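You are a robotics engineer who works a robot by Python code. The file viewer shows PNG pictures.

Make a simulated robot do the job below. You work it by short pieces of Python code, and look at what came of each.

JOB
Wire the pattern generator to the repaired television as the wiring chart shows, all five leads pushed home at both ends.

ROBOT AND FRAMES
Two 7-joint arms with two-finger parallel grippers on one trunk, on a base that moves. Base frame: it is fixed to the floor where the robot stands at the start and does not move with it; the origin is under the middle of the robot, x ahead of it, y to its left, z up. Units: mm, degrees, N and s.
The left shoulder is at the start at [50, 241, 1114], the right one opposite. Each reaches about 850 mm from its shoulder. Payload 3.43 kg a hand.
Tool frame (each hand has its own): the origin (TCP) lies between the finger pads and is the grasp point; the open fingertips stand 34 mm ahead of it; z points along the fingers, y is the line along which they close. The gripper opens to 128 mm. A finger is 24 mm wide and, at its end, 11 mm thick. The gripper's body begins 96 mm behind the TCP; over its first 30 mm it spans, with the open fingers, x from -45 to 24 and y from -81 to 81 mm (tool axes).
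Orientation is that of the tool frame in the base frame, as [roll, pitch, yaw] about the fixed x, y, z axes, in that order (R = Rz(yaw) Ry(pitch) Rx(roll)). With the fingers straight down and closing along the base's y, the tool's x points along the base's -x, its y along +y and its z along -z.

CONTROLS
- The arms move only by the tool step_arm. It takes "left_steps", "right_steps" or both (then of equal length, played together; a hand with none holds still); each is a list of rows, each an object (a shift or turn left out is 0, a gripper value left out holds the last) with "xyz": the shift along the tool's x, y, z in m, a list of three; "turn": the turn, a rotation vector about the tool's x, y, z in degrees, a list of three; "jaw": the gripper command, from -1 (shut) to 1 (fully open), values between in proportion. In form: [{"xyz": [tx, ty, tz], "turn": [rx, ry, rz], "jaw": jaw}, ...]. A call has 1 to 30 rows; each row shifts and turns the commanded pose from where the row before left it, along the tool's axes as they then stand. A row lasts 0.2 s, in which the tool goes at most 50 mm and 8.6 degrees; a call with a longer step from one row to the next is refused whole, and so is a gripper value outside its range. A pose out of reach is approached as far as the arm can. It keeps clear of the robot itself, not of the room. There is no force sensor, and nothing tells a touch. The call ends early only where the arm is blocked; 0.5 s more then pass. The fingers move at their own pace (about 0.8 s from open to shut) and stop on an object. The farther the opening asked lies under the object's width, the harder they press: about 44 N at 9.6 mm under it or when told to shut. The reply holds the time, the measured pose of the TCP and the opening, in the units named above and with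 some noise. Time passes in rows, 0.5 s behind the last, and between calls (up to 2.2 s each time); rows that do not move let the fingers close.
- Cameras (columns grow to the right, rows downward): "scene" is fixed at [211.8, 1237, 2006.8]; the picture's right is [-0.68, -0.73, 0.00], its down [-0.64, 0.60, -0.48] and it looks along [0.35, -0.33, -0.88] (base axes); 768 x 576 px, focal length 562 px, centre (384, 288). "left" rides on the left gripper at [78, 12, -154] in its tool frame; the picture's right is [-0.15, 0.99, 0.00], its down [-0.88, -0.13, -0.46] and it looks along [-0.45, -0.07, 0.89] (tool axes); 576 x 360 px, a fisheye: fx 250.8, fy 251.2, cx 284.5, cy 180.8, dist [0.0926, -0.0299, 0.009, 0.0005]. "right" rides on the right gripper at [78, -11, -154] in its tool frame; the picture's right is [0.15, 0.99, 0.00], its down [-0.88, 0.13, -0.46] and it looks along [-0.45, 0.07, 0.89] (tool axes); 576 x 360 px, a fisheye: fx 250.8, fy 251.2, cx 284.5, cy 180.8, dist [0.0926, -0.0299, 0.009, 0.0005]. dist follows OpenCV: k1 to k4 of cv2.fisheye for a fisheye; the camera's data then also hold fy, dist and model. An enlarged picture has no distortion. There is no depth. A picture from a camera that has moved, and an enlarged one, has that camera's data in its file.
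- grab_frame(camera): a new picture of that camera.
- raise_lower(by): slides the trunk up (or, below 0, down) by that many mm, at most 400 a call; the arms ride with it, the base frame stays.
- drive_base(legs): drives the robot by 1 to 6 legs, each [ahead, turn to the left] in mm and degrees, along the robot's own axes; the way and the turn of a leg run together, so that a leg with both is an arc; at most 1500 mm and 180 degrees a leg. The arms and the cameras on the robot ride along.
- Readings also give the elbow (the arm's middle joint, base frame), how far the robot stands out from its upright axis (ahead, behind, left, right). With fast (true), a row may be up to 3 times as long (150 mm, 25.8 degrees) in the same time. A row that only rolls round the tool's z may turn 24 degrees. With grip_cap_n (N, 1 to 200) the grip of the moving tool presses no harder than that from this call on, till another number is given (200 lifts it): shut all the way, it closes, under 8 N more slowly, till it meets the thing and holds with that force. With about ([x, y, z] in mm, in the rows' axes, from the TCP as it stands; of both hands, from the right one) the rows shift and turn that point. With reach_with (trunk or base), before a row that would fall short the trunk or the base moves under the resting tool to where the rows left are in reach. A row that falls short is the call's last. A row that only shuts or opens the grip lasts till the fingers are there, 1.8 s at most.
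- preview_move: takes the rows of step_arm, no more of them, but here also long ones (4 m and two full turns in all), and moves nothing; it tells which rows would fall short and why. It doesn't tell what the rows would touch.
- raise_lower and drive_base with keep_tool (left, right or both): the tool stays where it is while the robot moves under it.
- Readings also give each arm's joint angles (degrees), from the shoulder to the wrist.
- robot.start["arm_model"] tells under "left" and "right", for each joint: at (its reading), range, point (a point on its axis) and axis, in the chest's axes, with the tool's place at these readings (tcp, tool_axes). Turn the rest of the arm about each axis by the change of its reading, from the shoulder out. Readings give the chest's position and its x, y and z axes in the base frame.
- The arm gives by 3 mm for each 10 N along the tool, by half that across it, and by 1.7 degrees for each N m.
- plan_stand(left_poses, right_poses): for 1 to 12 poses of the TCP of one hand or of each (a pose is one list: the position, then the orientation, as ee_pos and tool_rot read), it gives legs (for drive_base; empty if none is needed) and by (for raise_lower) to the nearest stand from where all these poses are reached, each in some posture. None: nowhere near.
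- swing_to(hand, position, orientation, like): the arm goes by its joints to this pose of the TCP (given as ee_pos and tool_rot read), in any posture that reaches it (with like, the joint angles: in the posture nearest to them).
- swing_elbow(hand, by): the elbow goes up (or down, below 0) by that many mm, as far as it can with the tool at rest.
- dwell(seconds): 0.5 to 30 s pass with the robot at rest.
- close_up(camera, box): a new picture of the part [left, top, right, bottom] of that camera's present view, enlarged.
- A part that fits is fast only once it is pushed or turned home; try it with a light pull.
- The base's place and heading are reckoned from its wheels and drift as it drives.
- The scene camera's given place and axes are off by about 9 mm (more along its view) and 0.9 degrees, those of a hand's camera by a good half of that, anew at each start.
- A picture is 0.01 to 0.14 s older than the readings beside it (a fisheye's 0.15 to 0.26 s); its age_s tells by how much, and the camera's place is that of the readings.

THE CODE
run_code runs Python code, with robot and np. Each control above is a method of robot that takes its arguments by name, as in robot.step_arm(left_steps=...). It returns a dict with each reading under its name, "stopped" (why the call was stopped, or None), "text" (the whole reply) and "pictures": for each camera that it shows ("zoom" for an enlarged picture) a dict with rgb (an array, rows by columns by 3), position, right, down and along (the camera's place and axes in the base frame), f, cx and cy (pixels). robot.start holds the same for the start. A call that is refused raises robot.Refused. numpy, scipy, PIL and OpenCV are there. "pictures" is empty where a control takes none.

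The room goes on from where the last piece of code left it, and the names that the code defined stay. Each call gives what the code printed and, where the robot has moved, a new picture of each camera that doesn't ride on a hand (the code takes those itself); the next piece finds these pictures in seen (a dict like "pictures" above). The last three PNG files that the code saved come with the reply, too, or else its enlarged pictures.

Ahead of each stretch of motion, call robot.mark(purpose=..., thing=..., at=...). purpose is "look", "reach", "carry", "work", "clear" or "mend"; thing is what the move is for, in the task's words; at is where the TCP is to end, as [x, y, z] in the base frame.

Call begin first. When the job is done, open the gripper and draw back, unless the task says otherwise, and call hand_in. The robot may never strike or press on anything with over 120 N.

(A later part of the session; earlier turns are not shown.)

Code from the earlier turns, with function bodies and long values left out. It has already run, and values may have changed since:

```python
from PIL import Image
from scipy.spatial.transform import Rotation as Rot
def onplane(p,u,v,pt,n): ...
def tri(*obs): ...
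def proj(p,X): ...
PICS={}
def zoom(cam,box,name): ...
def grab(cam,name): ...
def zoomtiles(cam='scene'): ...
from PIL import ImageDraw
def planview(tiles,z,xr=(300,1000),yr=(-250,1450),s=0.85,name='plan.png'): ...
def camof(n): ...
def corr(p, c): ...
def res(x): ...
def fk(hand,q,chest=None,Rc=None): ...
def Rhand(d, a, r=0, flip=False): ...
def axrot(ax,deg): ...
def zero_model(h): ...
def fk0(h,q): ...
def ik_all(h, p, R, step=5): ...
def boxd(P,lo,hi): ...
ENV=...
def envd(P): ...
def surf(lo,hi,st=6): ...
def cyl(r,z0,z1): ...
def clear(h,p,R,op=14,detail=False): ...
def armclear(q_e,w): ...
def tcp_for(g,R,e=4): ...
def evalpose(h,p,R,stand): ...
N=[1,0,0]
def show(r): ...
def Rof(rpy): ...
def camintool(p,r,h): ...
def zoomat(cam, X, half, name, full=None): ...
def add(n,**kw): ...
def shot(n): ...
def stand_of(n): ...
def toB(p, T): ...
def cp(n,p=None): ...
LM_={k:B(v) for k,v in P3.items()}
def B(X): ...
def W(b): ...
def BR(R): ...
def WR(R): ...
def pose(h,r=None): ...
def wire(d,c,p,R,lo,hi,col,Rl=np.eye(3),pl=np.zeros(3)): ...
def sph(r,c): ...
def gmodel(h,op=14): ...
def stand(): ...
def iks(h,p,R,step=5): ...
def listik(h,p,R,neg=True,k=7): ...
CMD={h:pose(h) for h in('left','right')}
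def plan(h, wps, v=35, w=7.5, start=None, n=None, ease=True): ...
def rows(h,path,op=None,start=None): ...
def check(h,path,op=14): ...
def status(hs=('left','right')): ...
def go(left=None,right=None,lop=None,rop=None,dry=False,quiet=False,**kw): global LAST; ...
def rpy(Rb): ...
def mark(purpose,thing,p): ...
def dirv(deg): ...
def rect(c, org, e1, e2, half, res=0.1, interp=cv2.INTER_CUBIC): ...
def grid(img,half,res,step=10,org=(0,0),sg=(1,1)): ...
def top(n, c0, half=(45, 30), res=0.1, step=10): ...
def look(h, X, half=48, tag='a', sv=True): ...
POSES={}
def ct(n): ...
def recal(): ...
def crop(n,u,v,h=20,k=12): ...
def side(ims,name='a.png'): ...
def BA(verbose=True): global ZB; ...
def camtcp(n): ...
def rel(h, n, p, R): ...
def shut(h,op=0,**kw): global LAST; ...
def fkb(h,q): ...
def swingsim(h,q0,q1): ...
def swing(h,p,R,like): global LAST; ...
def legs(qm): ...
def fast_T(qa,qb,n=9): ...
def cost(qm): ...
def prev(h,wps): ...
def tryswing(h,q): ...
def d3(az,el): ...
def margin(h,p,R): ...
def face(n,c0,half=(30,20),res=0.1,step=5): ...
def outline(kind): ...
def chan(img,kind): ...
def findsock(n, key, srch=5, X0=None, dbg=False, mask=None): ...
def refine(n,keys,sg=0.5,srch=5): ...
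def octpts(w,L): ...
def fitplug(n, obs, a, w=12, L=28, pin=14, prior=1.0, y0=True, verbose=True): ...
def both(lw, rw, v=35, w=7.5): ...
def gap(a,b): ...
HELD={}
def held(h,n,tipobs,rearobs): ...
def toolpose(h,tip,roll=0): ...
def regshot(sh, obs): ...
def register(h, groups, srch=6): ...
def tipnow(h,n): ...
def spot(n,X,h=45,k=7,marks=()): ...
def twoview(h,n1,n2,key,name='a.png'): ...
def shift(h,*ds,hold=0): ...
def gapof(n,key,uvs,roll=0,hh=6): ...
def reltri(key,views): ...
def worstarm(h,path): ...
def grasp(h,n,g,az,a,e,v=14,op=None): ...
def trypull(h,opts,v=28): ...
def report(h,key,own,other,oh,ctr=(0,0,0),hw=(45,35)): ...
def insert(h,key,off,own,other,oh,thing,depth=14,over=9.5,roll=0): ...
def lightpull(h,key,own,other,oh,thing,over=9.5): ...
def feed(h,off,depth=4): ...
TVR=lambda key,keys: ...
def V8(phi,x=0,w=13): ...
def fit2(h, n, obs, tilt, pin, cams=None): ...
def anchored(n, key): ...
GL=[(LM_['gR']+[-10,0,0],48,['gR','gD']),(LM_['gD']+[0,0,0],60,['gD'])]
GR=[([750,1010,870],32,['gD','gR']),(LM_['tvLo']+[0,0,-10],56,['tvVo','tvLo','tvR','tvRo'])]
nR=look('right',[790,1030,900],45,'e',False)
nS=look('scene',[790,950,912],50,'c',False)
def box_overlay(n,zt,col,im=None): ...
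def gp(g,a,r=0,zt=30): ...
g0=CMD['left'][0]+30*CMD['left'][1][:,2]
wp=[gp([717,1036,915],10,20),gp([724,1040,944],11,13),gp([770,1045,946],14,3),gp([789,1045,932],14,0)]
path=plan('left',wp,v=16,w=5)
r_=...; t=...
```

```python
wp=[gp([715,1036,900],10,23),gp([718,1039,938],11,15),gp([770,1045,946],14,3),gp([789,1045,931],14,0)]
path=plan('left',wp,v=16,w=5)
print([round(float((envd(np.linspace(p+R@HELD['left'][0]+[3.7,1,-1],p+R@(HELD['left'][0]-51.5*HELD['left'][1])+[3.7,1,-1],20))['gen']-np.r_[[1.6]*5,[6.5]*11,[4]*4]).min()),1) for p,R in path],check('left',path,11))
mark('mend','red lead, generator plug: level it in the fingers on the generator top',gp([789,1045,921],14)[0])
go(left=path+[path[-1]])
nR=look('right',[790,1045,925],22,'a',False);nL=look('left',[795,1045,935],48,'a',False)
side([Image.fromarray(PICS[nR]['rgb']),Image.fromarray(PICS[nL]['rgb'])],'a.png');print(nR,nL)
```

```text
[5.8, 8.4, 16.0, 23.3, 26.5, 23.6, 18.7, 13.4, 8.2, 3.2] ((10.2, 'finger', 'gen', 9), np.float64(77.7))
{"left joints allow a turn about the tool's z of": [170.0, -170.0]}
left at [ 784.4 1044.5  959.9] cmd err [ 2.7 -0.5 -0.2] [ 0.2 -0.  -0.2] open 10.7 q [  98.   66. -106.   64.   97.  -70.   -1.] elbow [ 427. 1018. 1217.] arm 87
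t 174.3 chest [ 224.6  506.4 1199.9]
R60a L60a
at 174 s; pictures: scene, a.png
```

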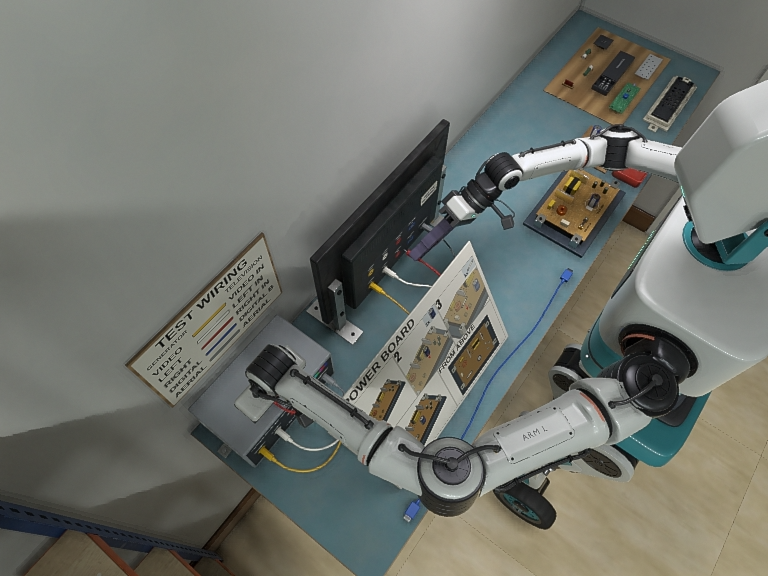

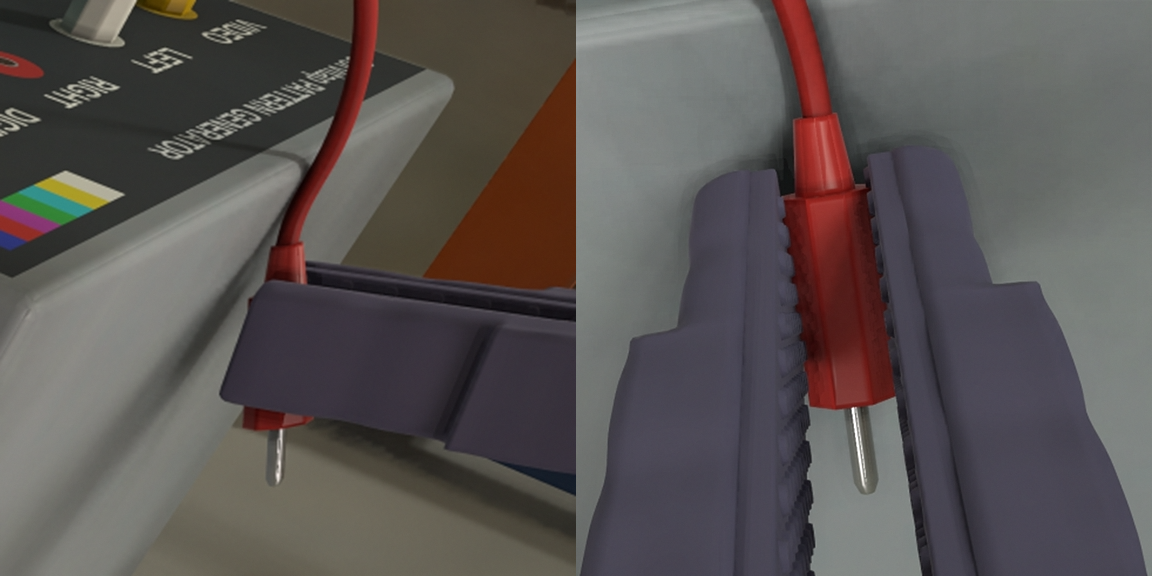

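```python
go(left=shift('left',[0,0,-1.5],[0,0,-2],[0,0,-2],[0,0,-2],[0,0,-1.5],[0,0,-1],hold=2),lop=0,grip_cap_n=5)
nR=look('right',[790,1045,925],22,'a',False);nL=look('left',[795,1045,925],48,'a',False)
side([Image.fromarray(PICS[nR]['rgb']),Image.fromarray(PICS[nL]['rgb'])],'a.png');print(nR,nL)
```

```text
{"left joints allow a turn about the tool's z of": [170.0, -170.0]}
left at [ 785.  1044.6  953.4] cmd err [ 3.3 -0.4  3.3] [-0.  -0.4 -0.2] open 11.4 q [  98.   66. -106.   64.   97.  -69.   -2.] elbow [ 428. 1021. 1213.] arm 81
t 176.0 chest [ 226.4  505.8 1199.4]
R61a L61a
at 176 s; pictures: scene, a.png
```

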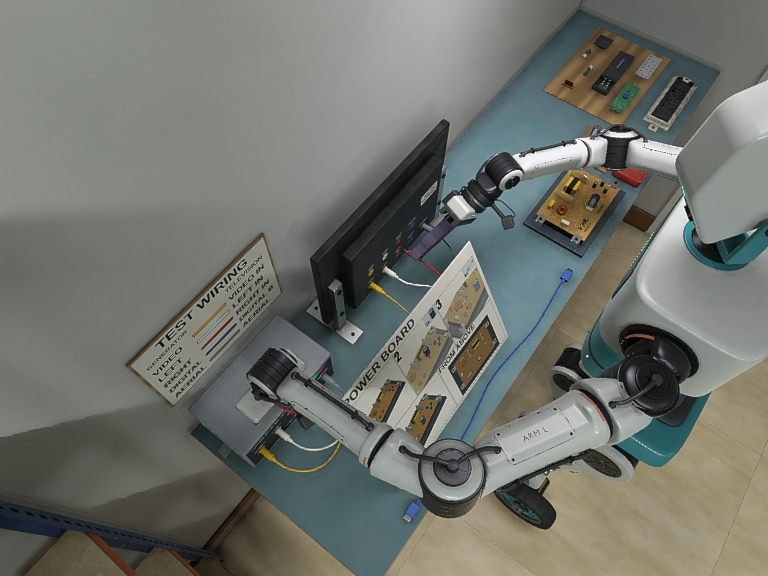

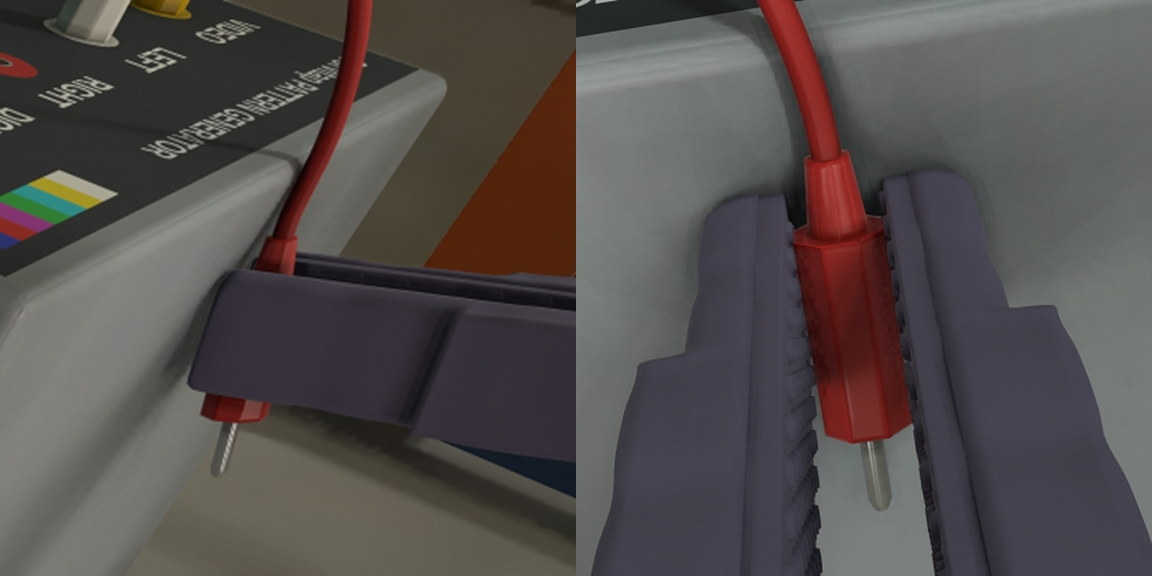

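```python
held('left','L61a',[('L61a',879-576,506),('R61a',217,473)],[('L61a',826-576,160),('R61a',284,238)])
side([crop('L61a',303,495,30,10),crop('R61a',219,462,30,10)],'a.png')
side([crop('L61a',251,160,40,8),crop('R61a',282,245,40,8)],'b.png')
```

```text
left tip [ 825.62 1043.11  936.03] [0.0, 0.0] len 51.0 [0.2, 0.2] az,el [-0.1  17.82] in tool [-33.83  -0.09  26.05] tilt -3.4 yaw 0.1
at 176 s; pictures: a.png, b.png
```

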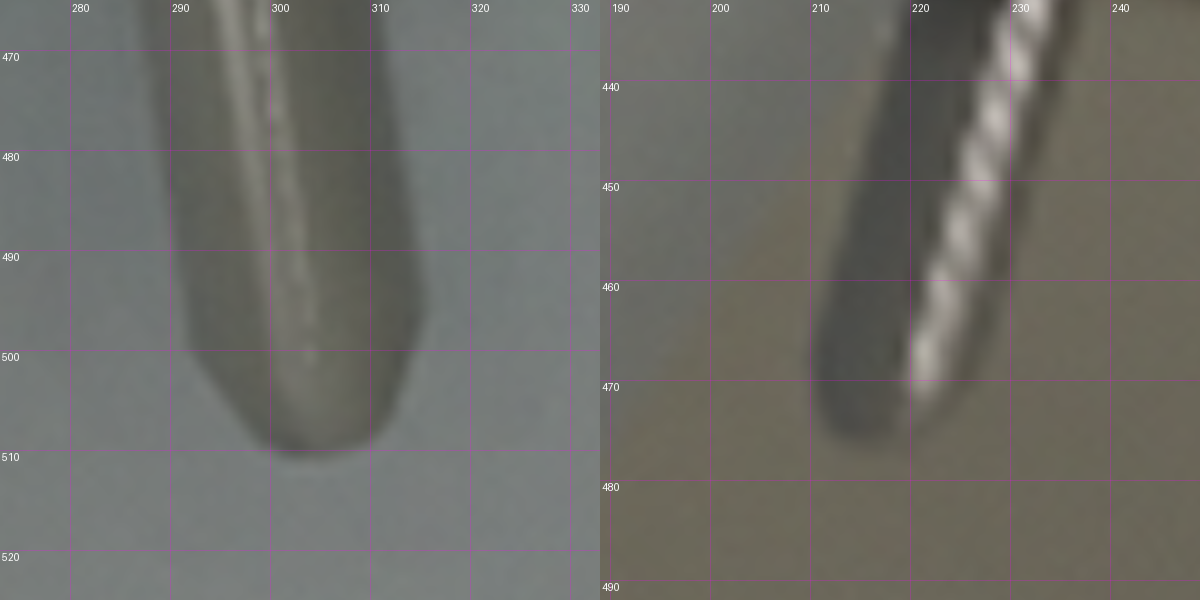

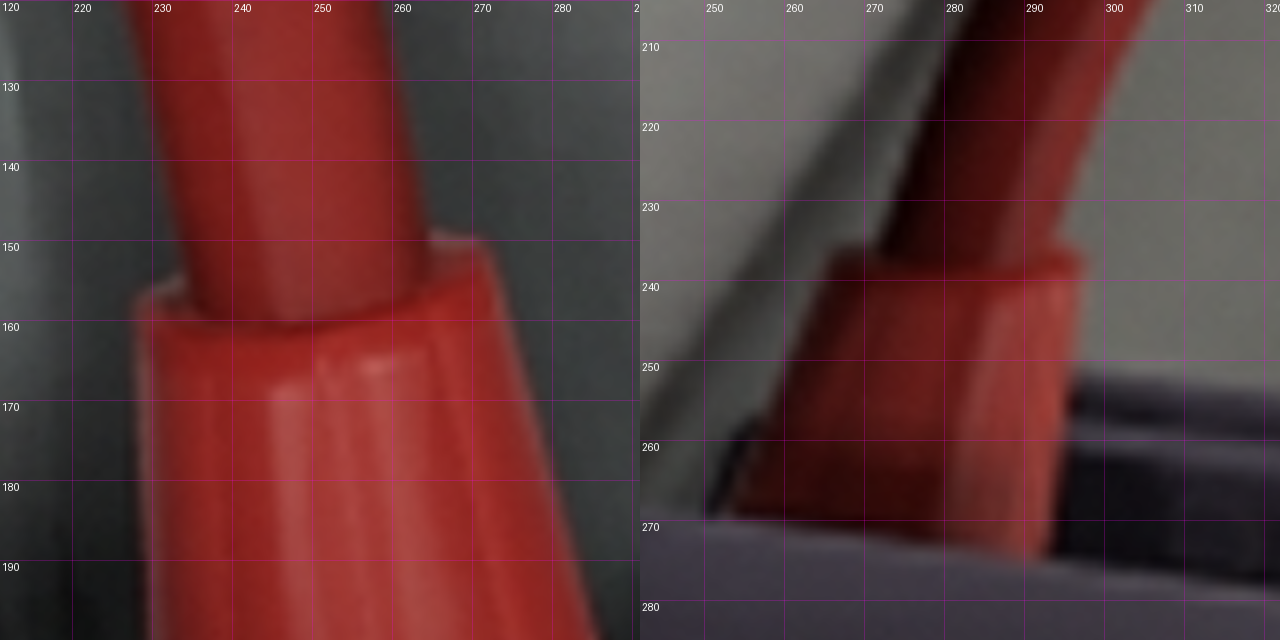

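```python
nR=look('right',[780,1045,960],30,'b',False)
p,R=camtcp('L61a')
print(np.round(cp(nR)['position']),p,np.round(R,2))
ims=[]
for y in(-5.7,-16.7,-24):
    c0=p+R@[0,y*np.sign(R[1,1]),-15]
    ims.append(grid(rect(cp(nR),c0,-R[:,0],-R[:,2],(30,60),0.15),(30,60),0.15,10,(0,15),(1,1)))
side(ims,'a.png')
```

```text
[ 632.  484. 1012.] [ 786.4 1043.4  952.8] [[-1.   0.   0.2]
 [ 0.   1.  -0. ]
 [-0.2  0.  -1. ]]
at 176 s; pictures: a.png
```

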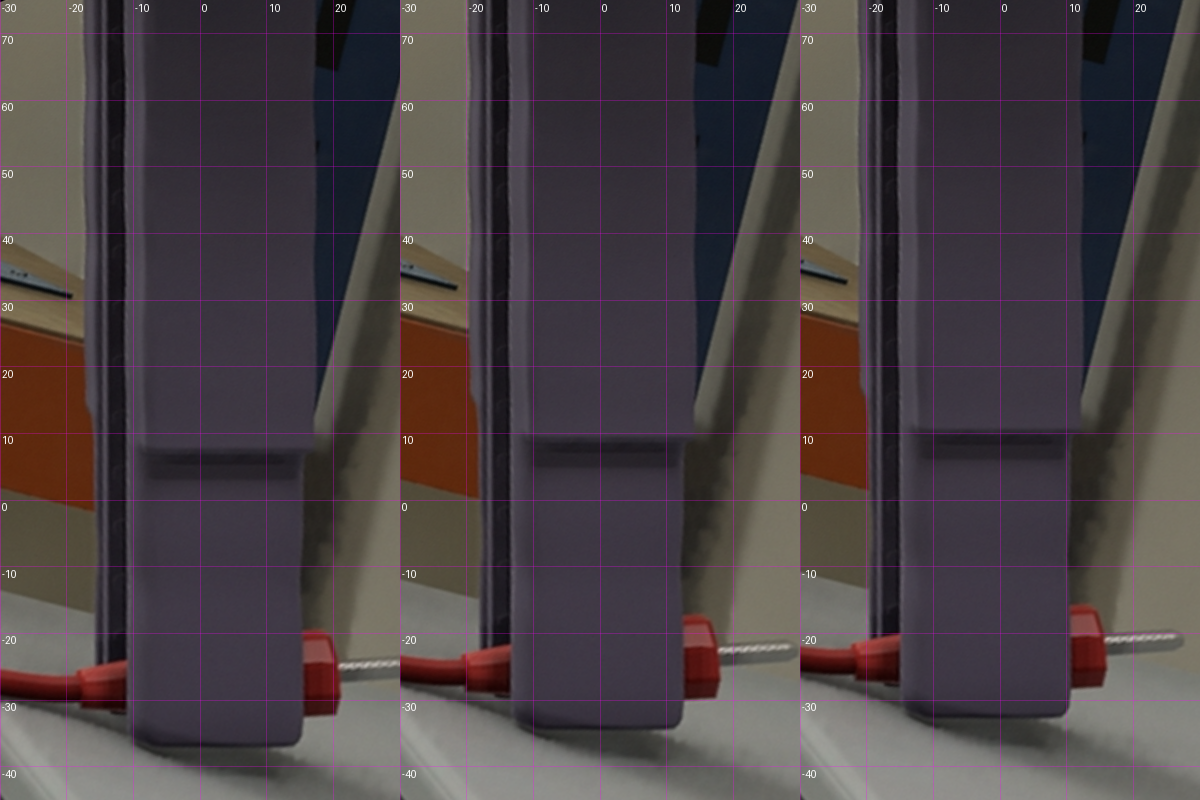

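```python
ENV['gen']=([760.5,895,800],[907,1155,916.5])
for r in(0,10,15,20,25):
    p0,R=toolpose('left',LM_['gR']+[-8,0,0],r);p1,_=toolpose('left',LM_['gR']+[14,0,0],r)
    print(r,np.round(p0),clear('left',p0,R,11),'|',clear('left',p1,R,11))
    print('    retreat',[clear('left',p1+[-4,0,0]-s*R[:,2],R,24)[:2] for s in(40,)])
def plugclear(h,path,err=(3.5,0.5,-1)):
    return [round(float((envd(np.linspace(p+R@HELD[h][0]+err,p+R@(HELD[h][0]-51.5*HELD[h][1])+err,20))['gen']-np.r_[[1.6]*5,[6.5]*11,[4]*4]).min()),1) for p,R in path]
```

```text
0 [ 721. 1025.  882.] [(8.9, 'cam', 'card'), (25.8, 'finger', 'gen'), (41.0, 'neck', 'card')] | [(3.9, 'finger', 'gen'), (12.2, 'cam', 'card'), (59.9, 'body', 'gen')]
    retreat [[(7.8, 'finger', 'gen'), (14.9, 'cam', 'card')]]
10 [ 721. 1030.  882.] [(25.5, 'finger', 'gen'), (41.9, 'cam', 'card'), (45.5, 'body', 'gen')] | [(3.5, 'finger', 'gen'), (44.2, 'body', 'gen'), (46.1, 'cam', 'card')]
    retreat [[(7.5, 'finger', 'gen'), (49.5, 'cam', 'card')]]
15 [ 721. 1033.  881.] [(25.3, 'finger', 'gen'), (36.7, 'body', 'gen'), (57.1, 'body', 'card')] | [(3.5, 'finger', 'gen'), (35.0, 'body', 'gen'), (61.3, 'cam', 'card')]
    retreat [[(7.3, 'finger', 'gen'), (67.7, 'cam', 'card')]]
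20 [ 721. 1035.  880.] [(25.0, 'finger', 'gen'), (27.5, 'body', 'gen'), (56.2, 'body', 'card')] | [(3.2, 'finger', 'gen'), (25.1, 'body', 'gen'), (76.0, 'cam', 'card')]
    retreat [[(7.1, 'finger', 'gen'), (62.7, 'body', 'gen')]]
25 [ 721. 1037.  879.] [(18.3, 'body', 'gen'), (24.7, 'finger', 'gen'), (57.9, 'body', 'card')] | [(2.9, 'finger', 'gen'), (14.6, 'body', 'gen'), (72.9, 'neck', 'gen')]
    retreat [[(6.7, 'finger', 'gen'), (52.0, 'body', 'gen')]]
at 176 s; pictures: none, as the robot has not moved
```

```python
ph,Rh=toolpose('left',LM_['gR']+[-12,0,1],15)
wp=[gp([783,1045,940],13,0,28),gp([735,1038,942],5,9,28),gp([712,1030,918],-1,14,28),(ph,Rh)]
path=plan('left',wp,v=20,w=5)
print(plugclear('left',path),check('left',path,11),len(path))
if min(plugclear('left',path)[2:])>6:
    shut('left',0,grip_cap_n=200)
    mark('carry','red lead, plug to the generator RIGHT socket',ph)
    go(left=path+[path[-1]]*2)
    a=register('left',GL);b=register('right',GR)
    side([Image.fromarray(PICS[a[0]]['rgb']),Image.fromarray(PICS[b[0]]['rgb'])],'a.png');print(a,b)
```

```text
[4.2, 11.6, 15.9, 17.1, 12.0, 6.5, 8.6, 7.8, 7.1, 6.7] ((5.8, 'finger', 'gen', 0), np.float64(44.1)) 10
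left at [ 784.2 1045.7  954.1] cmd err [2.4 0.7 4. ] [-0.2 -0.4 -0.5] open 10.9 q [  97.   66. -105.   64.   97.  -69.   -2.] elbow [ 428. 1019. 1209.] arm 81
t 176.6 chest [ 226.4  505.8 1199.3]
{"left joints allow a turn about the tool's z of": [150.0, -190.0]}
left at [ 718.3 1032.9  880.8] cmd err [ 1.8  0.4 -1.2] [ 0.   0.  -0.1] open 10.6 q [  84.   60. -101.   46.  113.  -83.  -17.] elbow [ 451. 1002. 1181.] arm 40
t 179.2 chest [ 225.4  506.1 1198.8]
left [('L62a', 'gR'), ('L62b', 'gD')] (array([-0.5,  0.9,  0.3, -0. , -0. , -0. ]), 0.4)
right [('R62a', 'gD'), ('R62a', 'gR'), ('R62b', 'tvVo'), ('R62b', 'tvLo')] (array([-1.2, -0.1,  0.9, -0. , -0. ,  0.1]), 0.6)
['L62a', 'L62b'] ['R62a', 'R62b']
at 179 s; pictures: scene, a.png
```

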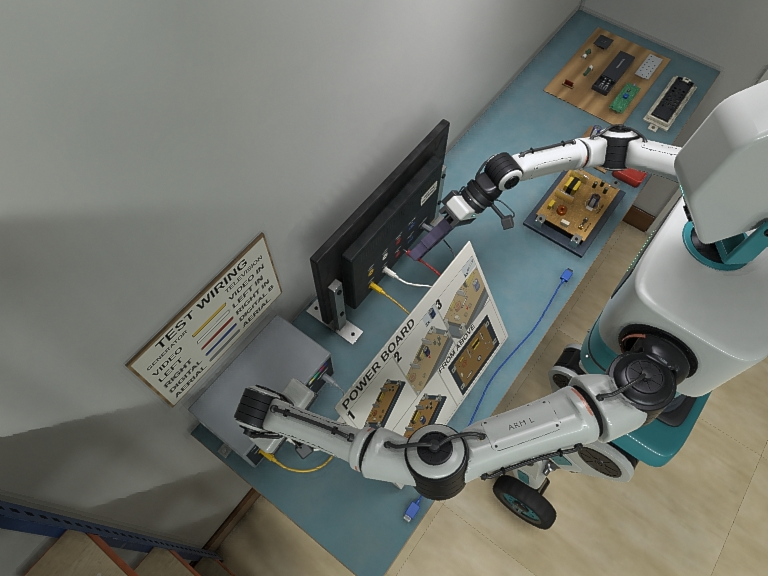

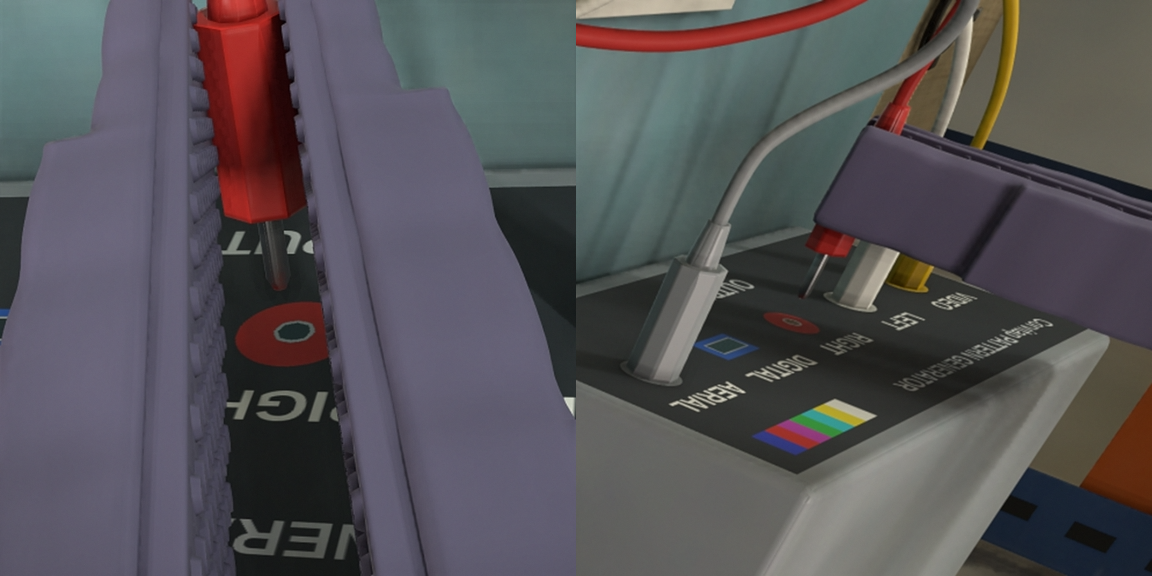

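```python
nL=look('left',gR+[-35,0,0],48,'c',False);nR=look('right',gR+[-25,0,0],22,'c',False)
t=tipnow('left','L62a');r_=t-51.5*camtcp('L62a')[1]@HELD['left'][1]
mk=[(t,(0,255,0)),(r_,(0,255,0)),(gR,(255,255,0))]
side([spot(nL,t,40,8,mk),spot(nR,t,40,8,mk)],'a.png');side([spot(nL,r_,40,8,mk),spot(nR,r_,40,8,mk)],'b.png');print(t-gR,proj(cp(nL),[t,r_]),proj(cp(nR),[t,r_]))
```

```text
Traceback (most recent call last):
  File "code128", line 2, in <module>
    nL=look('left',gR+[-35,0,0],48,'c',False);nR=look('right',gR+[-25,0,0],22,'c',False)
                   ^^
NameError: name 'gR' is not defined
at 179 s; pictures: none, as the robot has not moved
```

```python
gR=LM_['gR'];gD=LM_['gD']
nL=look('left',gR+[-35,0,0],48,'c',False);nR=look('right',gR+[-25,0,0],22,'c',False)
t=tipnow('left','L62a');r_=t-51.5*camtcp('L62a')[1]@HELD['left'][1]
mk=[(t,(0,255,0)),(r_,(0,255,0)),(gR,(255,255,0))]
side([spot(nL,t,40,8,mk),spot(nR,t,40,8,mk)],'a.png');side([spot(nL,r_,40,8,mk),spot(nR,r_,40,8,mk)],'b.png');print(t-gR,proj(cp(nL),[t,r_]),proj(cp(nR),[t,r_]))
```

```text
[-7.3 -1.5 -1. ] [[303.7 463.3]
 [250.1 114.2]] [[213.5 399.3]
 [355.1 123.9]]
at 179 s; pictures: a.png, b.png
```

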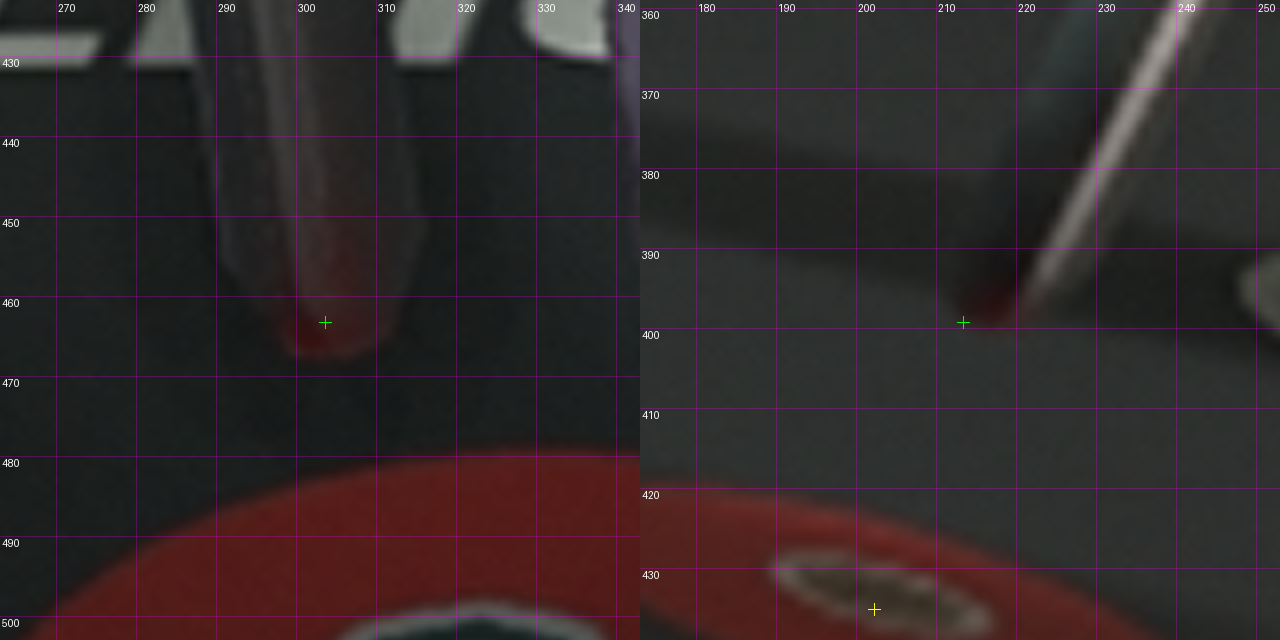

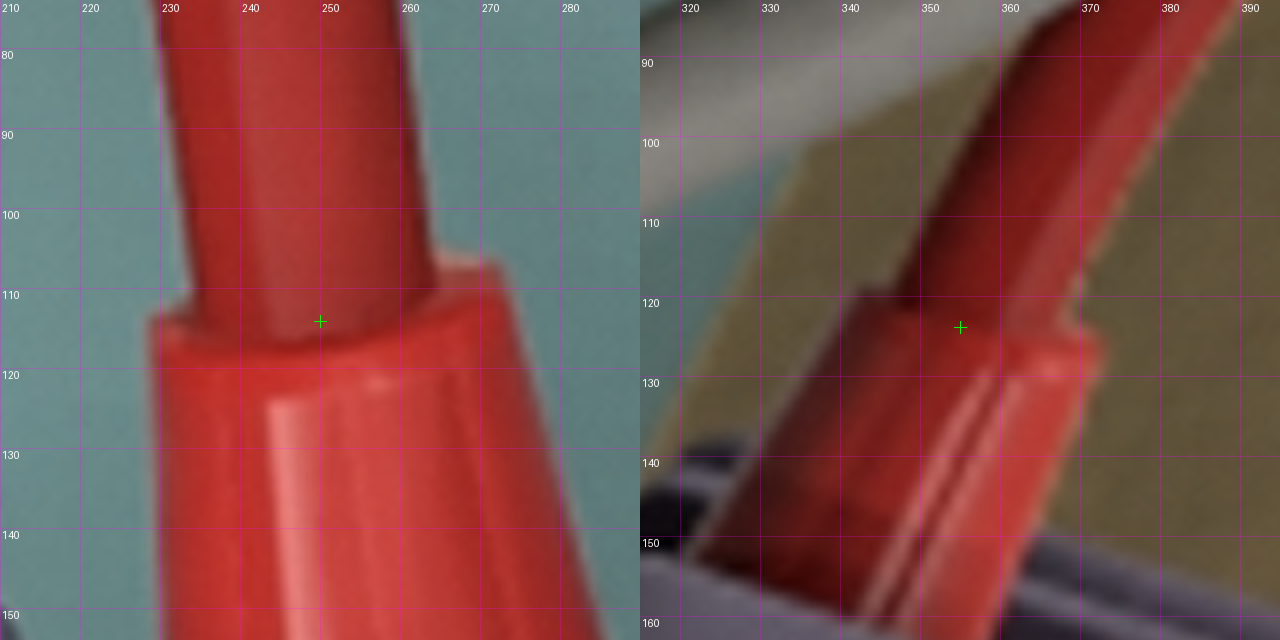

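```python
held('left','L62a',[('L62c',304.3,464.5),('R62c',217,398)],[('L62c',249.5,110.5),('R62c',357.5,123)])
print(findsock('L62c','gR',4),findsock('R62c','gR',4))
off=reltri('gR',[('L62c',(304.3,464.5)),('R62c',(217,398))])
side([spot('L62c',gR,60,5,[(gR,(255,255,0))]),spot('R62c',gR,60,5,[(gR,(255,255,0))])],'a.png')
```

```text
left tip [ 753.2  1023.83  853.53] [0.1, 0.1] len 51.6 [0.2, 0.2] az,el [0.17 0.31] in tool [-33.51   0.01  25.48] tilt -3.8 yaw 0.2
(array([ 760.7, 1025.2,  853.9]), array([320.1, 510.8]), 0.65, 0.04, -0.1) (array([ 760.7, 1025.5,  853.7]), array([202. , 434.6]), 1.0, 0.09, -0.07)
tip - socket [-7.52 -1.35 -0.32] [0.1, 0.1]
at 179 s; pictures: a.png
```

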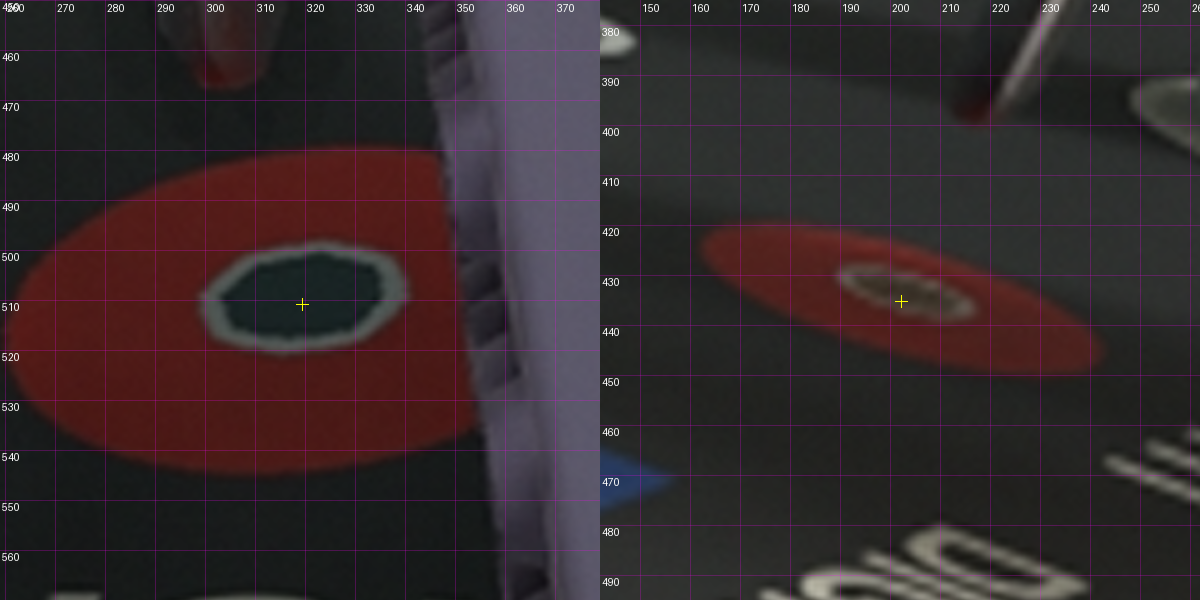

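```python
def insert2(h,key,off,own,other,oh,thing,depth=14,over=9.5,lean=0):
    n0=register(h,own)[0];HELD[h]=(camtcp(n0)[1].T@(LM_[key]+off-camtcp(n0)[0]),HELD[h][1])
    mark('work',thing,CMD[h][0]+[depth-off[0],-off[1],-off[2]])
    go(**{h:feed(h,off)})
    a,b=report(h,key,own,other,oh,[-6,0,0],(100,75));t=tipnow(h,a[0])-LM_[key]
    Image.open('a.png').save('fed.png')
    if t[0]<1.3: print('NOT ENTERING');return None
    D=depth-4+over;k=int(np.ceil(D/3));p,R=CMD[h];g=p+28*R[:,2];path=[]
    for i in range(1,k+1):
        s=D*i/k;f=np.clip((s-(D-over-3))/(over+3),0,1);S=R@Rot.from_rotvec([0,-np.radians(lean*f),0]).as_matrix()
        path.append((g+[s,0,0]-28*S[:,2],S))
    print('tool z before/after',R[:,2],S[:,2]);assert S[0,2]>=R[0,2]-1e-6
    UNPUSH[h]=(g+[D-over-1.5,0,0]-28*R[:,2],R)
    go(**{h:path+[path[-1]]})
    a,b=report(h,key,own,other,oh,[-6,0,0],(100,75));Image.open('a.png').save('pushed.png')
    return a,b
UNPUSH={}
R=CMD['left'][1];print((R@Rot.from_rotvec([0,-np.radians(3),0]).as_matrix())[:,2],R[:,2])
res=insert2('left','gR',off,GL,GR,'right','red lead, plug into the generator RIGHT socket',lean=3)
```

```text
[-0.  -0.3 -1. ] [-0.1 -0.3 -1. ]
left [('L62a', 'gR'), ('L62b', 'gD')] (array([-0.5,  0.9,  0.5, -0. , -0. , -0. ]), 0.6)
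{"left joints allow a turn about the tool's z of": [150.0, -190.0]}
left at [ 730.  1033.8  881.9] cmd err [ 2.  -0.  -0.4] [ 0.   0.1 -0.1] open 10.6 q [  83.   57. -101.   40.  114.  -85.  -20.] elbow [ 471.  991. 1176.] arm 37
t 180.6 chest [ 225.3  505.8 1198.8]
left [('L63a', 'gR'), ('L63b', 'gD')] (array([-0.3, -0.4,  0.4,  0. , -0. , -0. ]), 0.3)
right [('R63a', 'gD'), ('R63a', 'gR'), ('R63b', 'tvVo'), ('R63b', 'tvLo')] (array([-1. , -0.3,  0.8,  0. , -0. ,  0.1]), 0.7)
L63a R63a tip-socket by model [ 2.04 -0.4  -0.46] az,el [-0.    0.19]
tool z before/after [-0.1 -0.3 -1. ] [-0.  -0.3 -1. ]
{"left joints allow a turn about the tool's z of": [150.0, -190.0]}
left at [ 740.1 1033.3  880.8] cmd err [-6.  -0.6 -1.5] [ 0.1  1.7 -0.7] open 10.6 q [  83.   54. -102.   36.  116.  -84.  -22.] elbow [ 479.  986. 1170.] arm 33
t 182.5 chest [ 225.2  506.1 1200.6]
left [('L64b', 'gD')] (array([-0.1,  1.7, -0.1, -0.1, -0. , -0. ]), 0.1)
right [('R64a', 'gD'), ('R64a', 'gR'), ('R64b', 'tvVo'), ('R64b', 'tvLo')] (array([-0.3,  0.1,  0.4, -0. ,  0. ,  0.1]), 0.4)
L64a R64a tip-socket by model [13.06  0.6   1.07] az,el [0.26 1.42]
at 183 s; pictures: scene, fed.png, a.png, pushed.png
```

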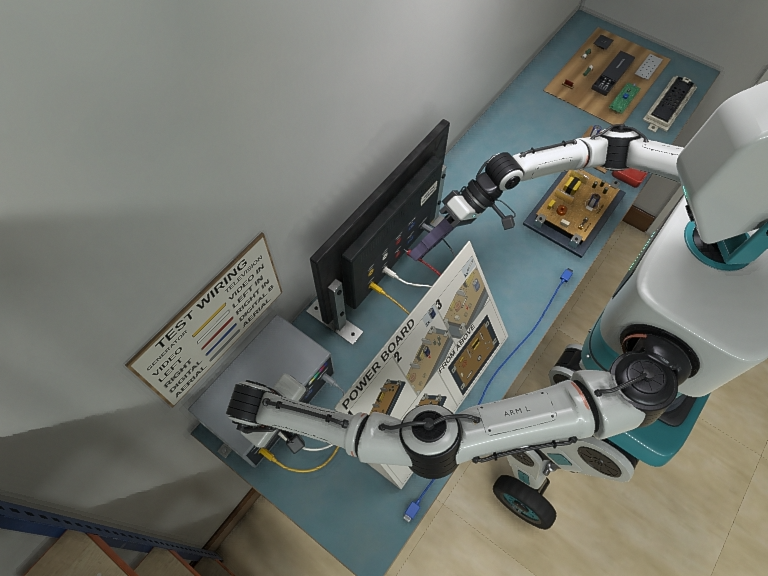

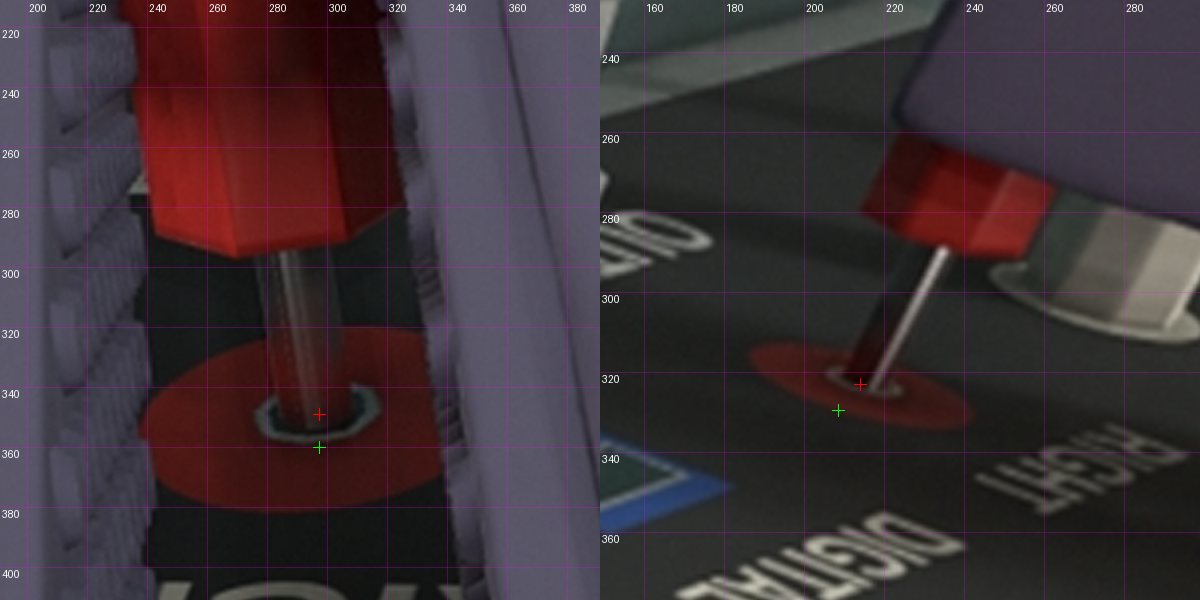

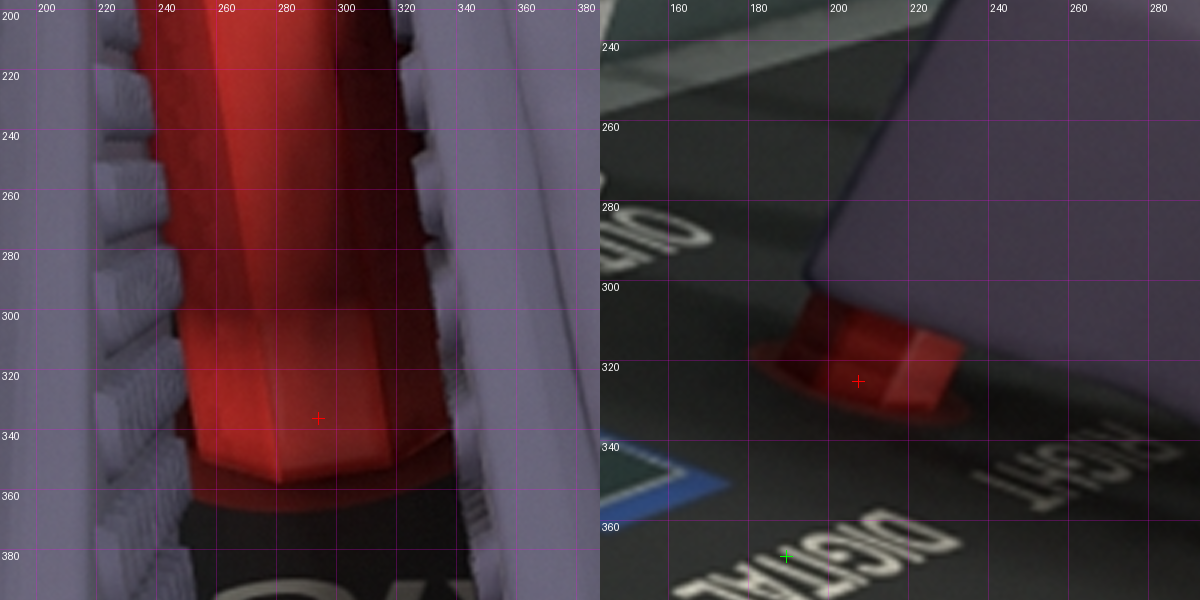

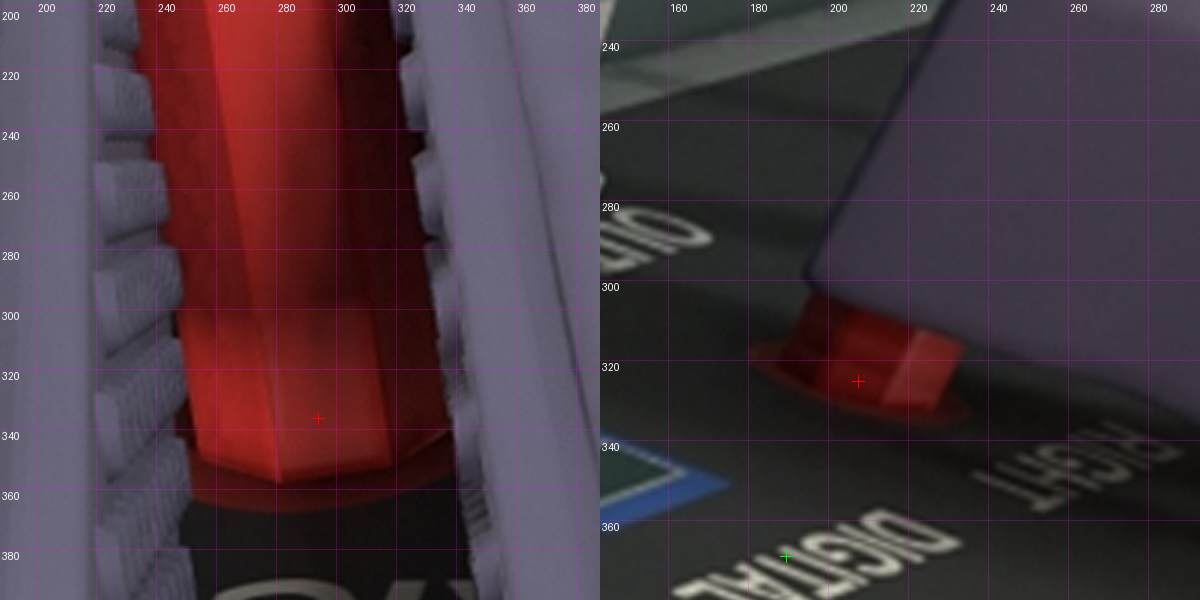

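```python
def octov(n,key,roll,gaps=(0,1.5),h=45,k=7,w=12,dx=(0,0)):
    X=LM_[key];u,v=proj(cp(n),X);u,v=int(u),int(v);im=crop(n,u,v,h,k);d=ImageDraw.Draw(im)
    def pl(P,col):
        Q=(proj(cp(n),P)+dx-[u-h,v-h])*k
        for x,y in Q: d.ellipse([x-1.5,y-1.5,x+1.5,y+1.5],fill=col)
    for g,col in zip(gaps,((0,255,0),(255,255,0))):
        pl([X+np.array(V8(22.5+45*i+roll,-g,w)) for i in range(8)],col)
    P,_=outline(key[2] if key[:2]=='tv' else key[1]);pl([X+[0,-a,b] for a,b in P[::3]],(0,255,255))
    return im
nR=look('right',gR+[-4,0,0],12,'c',False)
side([octov('L64a','gR',15,h=65,k=5),octov(nR,'gR',15,h=100,k=3)],'a.png')
print(gapof('L64a','gR',[(281,357),(318,352)],15))
```

```text
[0.35, 0.33]
at 183 s; pictures: a.png
```

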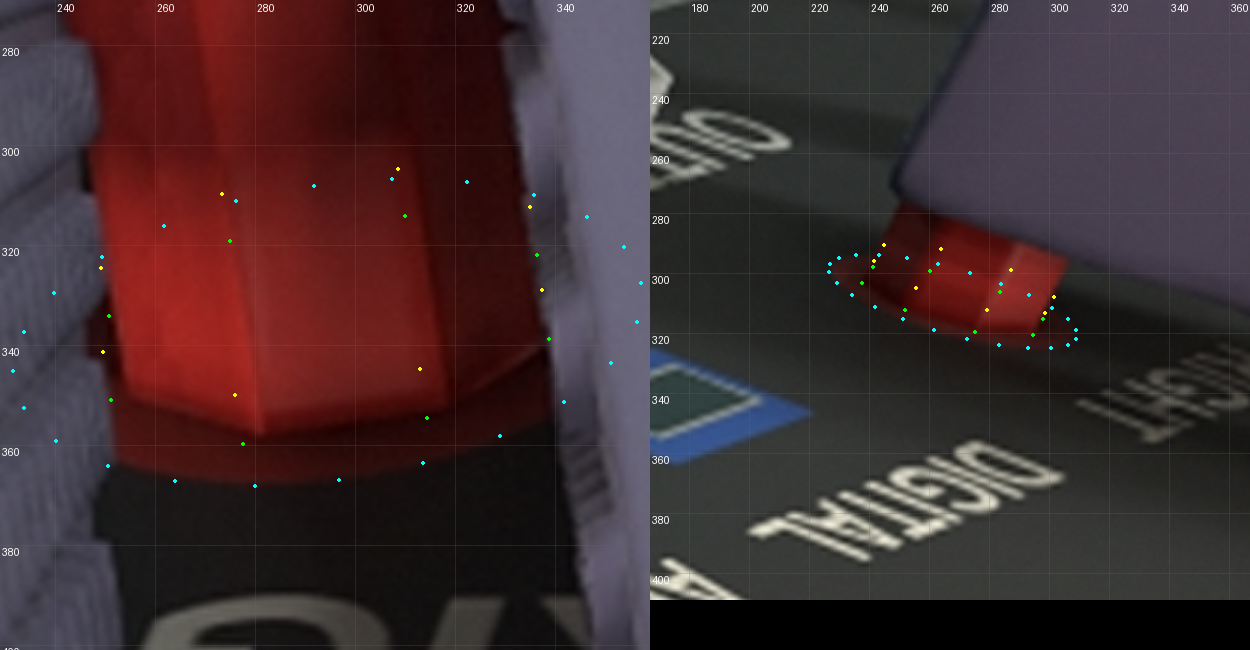

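```python
mark('work','red lead, generator plug, light pull',UNPUSH['left'][0])
go(left=plan('left',[UNPUSH['left']],n=3))
a=register('left',GL);b=register('right',GR);nR=look('right',gR+[-4,0,0],12,'c',False)
side([octov(a[0],'gR',15,h=65,k=5),octov(nR,'gR',15,h=100,k=3)],'a.png')
print(tipnow('left',a[0])-gR)
```

```text
{"left joints allow a turn about the tool's z of": [150.0, -190.0]}
left at [ 740.6 1033.4  881.2] cmd err [ 4.  -0.4 -1.1] [-0.1 -0.1  0.1] open 10.6 q [  83.   54. -102.   34.  115.  -85.  -22.] elbow [ 486.  977. 1171.] arm 32
t 183.4 chest [ 225.1  505.1 1201.5]
left [('L65b', 'gD')] (array([-0.4,  0.5, -0.1, -0. , -0. , -0. ]), 0.0)
right [('R65a', 'gD'), ('R65a', 'gR'), ('R65b', 'tvVo'), ('R65b', 'tvLo')] (array([-1.2, -0.4,  0.8, -0. ,  0. ,  0.1]), 0.4)
[13.4  0.2  0.1]
at 183 s; pictures: scene, a.png
```

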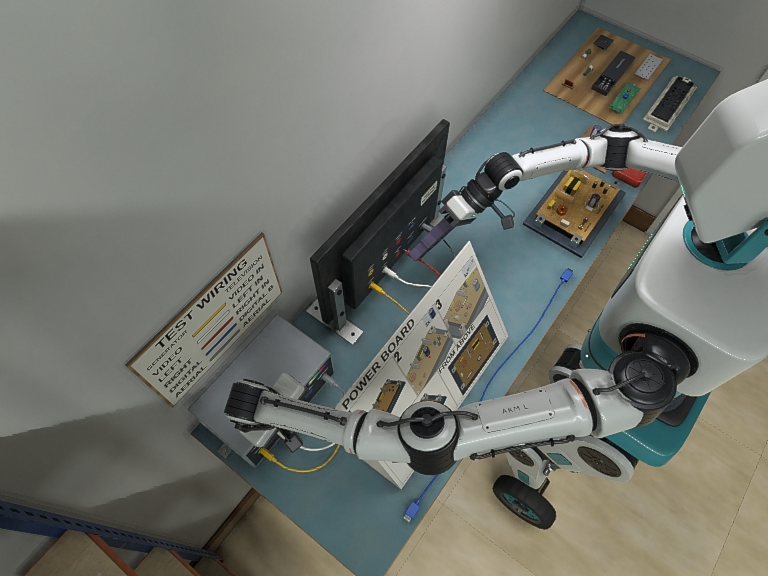

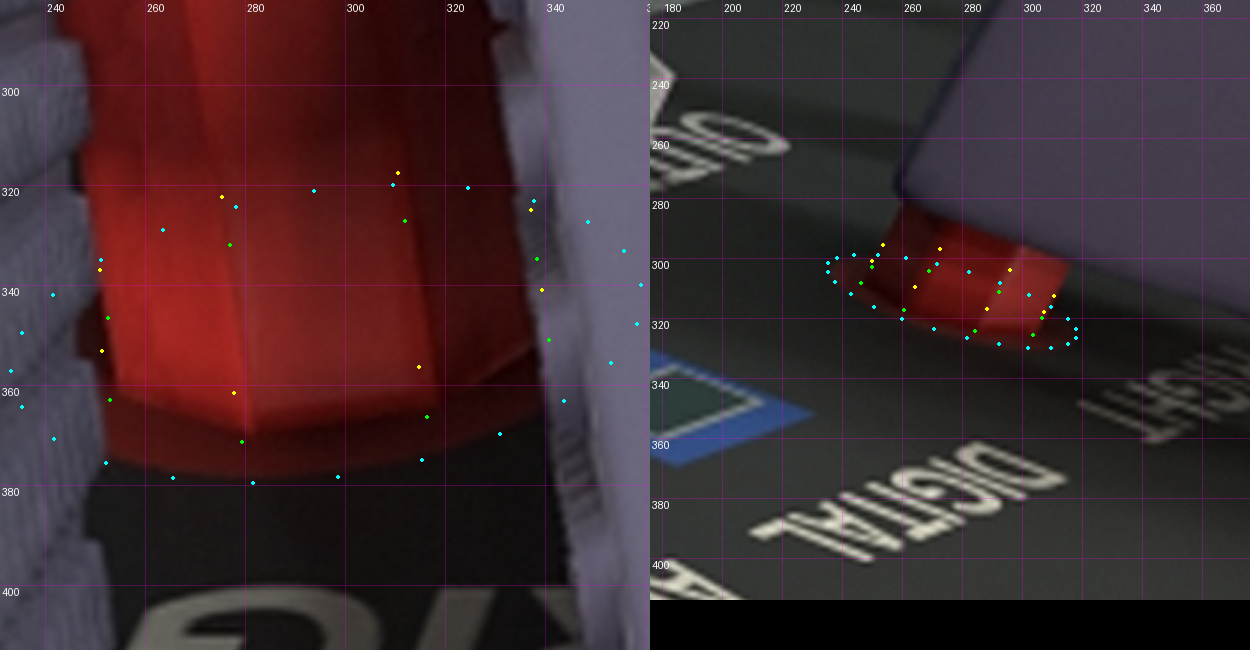

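```python
tvR=LM_['tvR'];p,R=CMD['right']
nR=look('right',p+R@[-8,0,34],44,'d',False);nS=look('scene',p+R@[-8,0,34],24,'a',False)
HELD['right']=(np.array([-28,0,41.]),np.array([-np.cos(np.radians(18)),0,np.sin(np.radians(18))]))
t=tipnow('right',nR);r_=t-51.5*camtcp(nR)[1]@HELD['right'][1];mk=[(t,(0,255,0)),(r_,(0,255,0))]
side([Image.fromarray(PICS[nR]['rgb']),Image.fromarray(PICS[nS]['rgb'])],'c.png')
side([spot(nR,t,40,8,mk),spot(nS,t,40,8,mk)],'a.png');side([spot(nR,r_,40,8,mk),spot(nS,r_,40,8,mk)],'b.png');print(nR,nS,t-tvR)
```

```text
R65d S65a [-10.4  -9.4  19. ]
at 183 s; pictures: c.png, a.png, b.png
```

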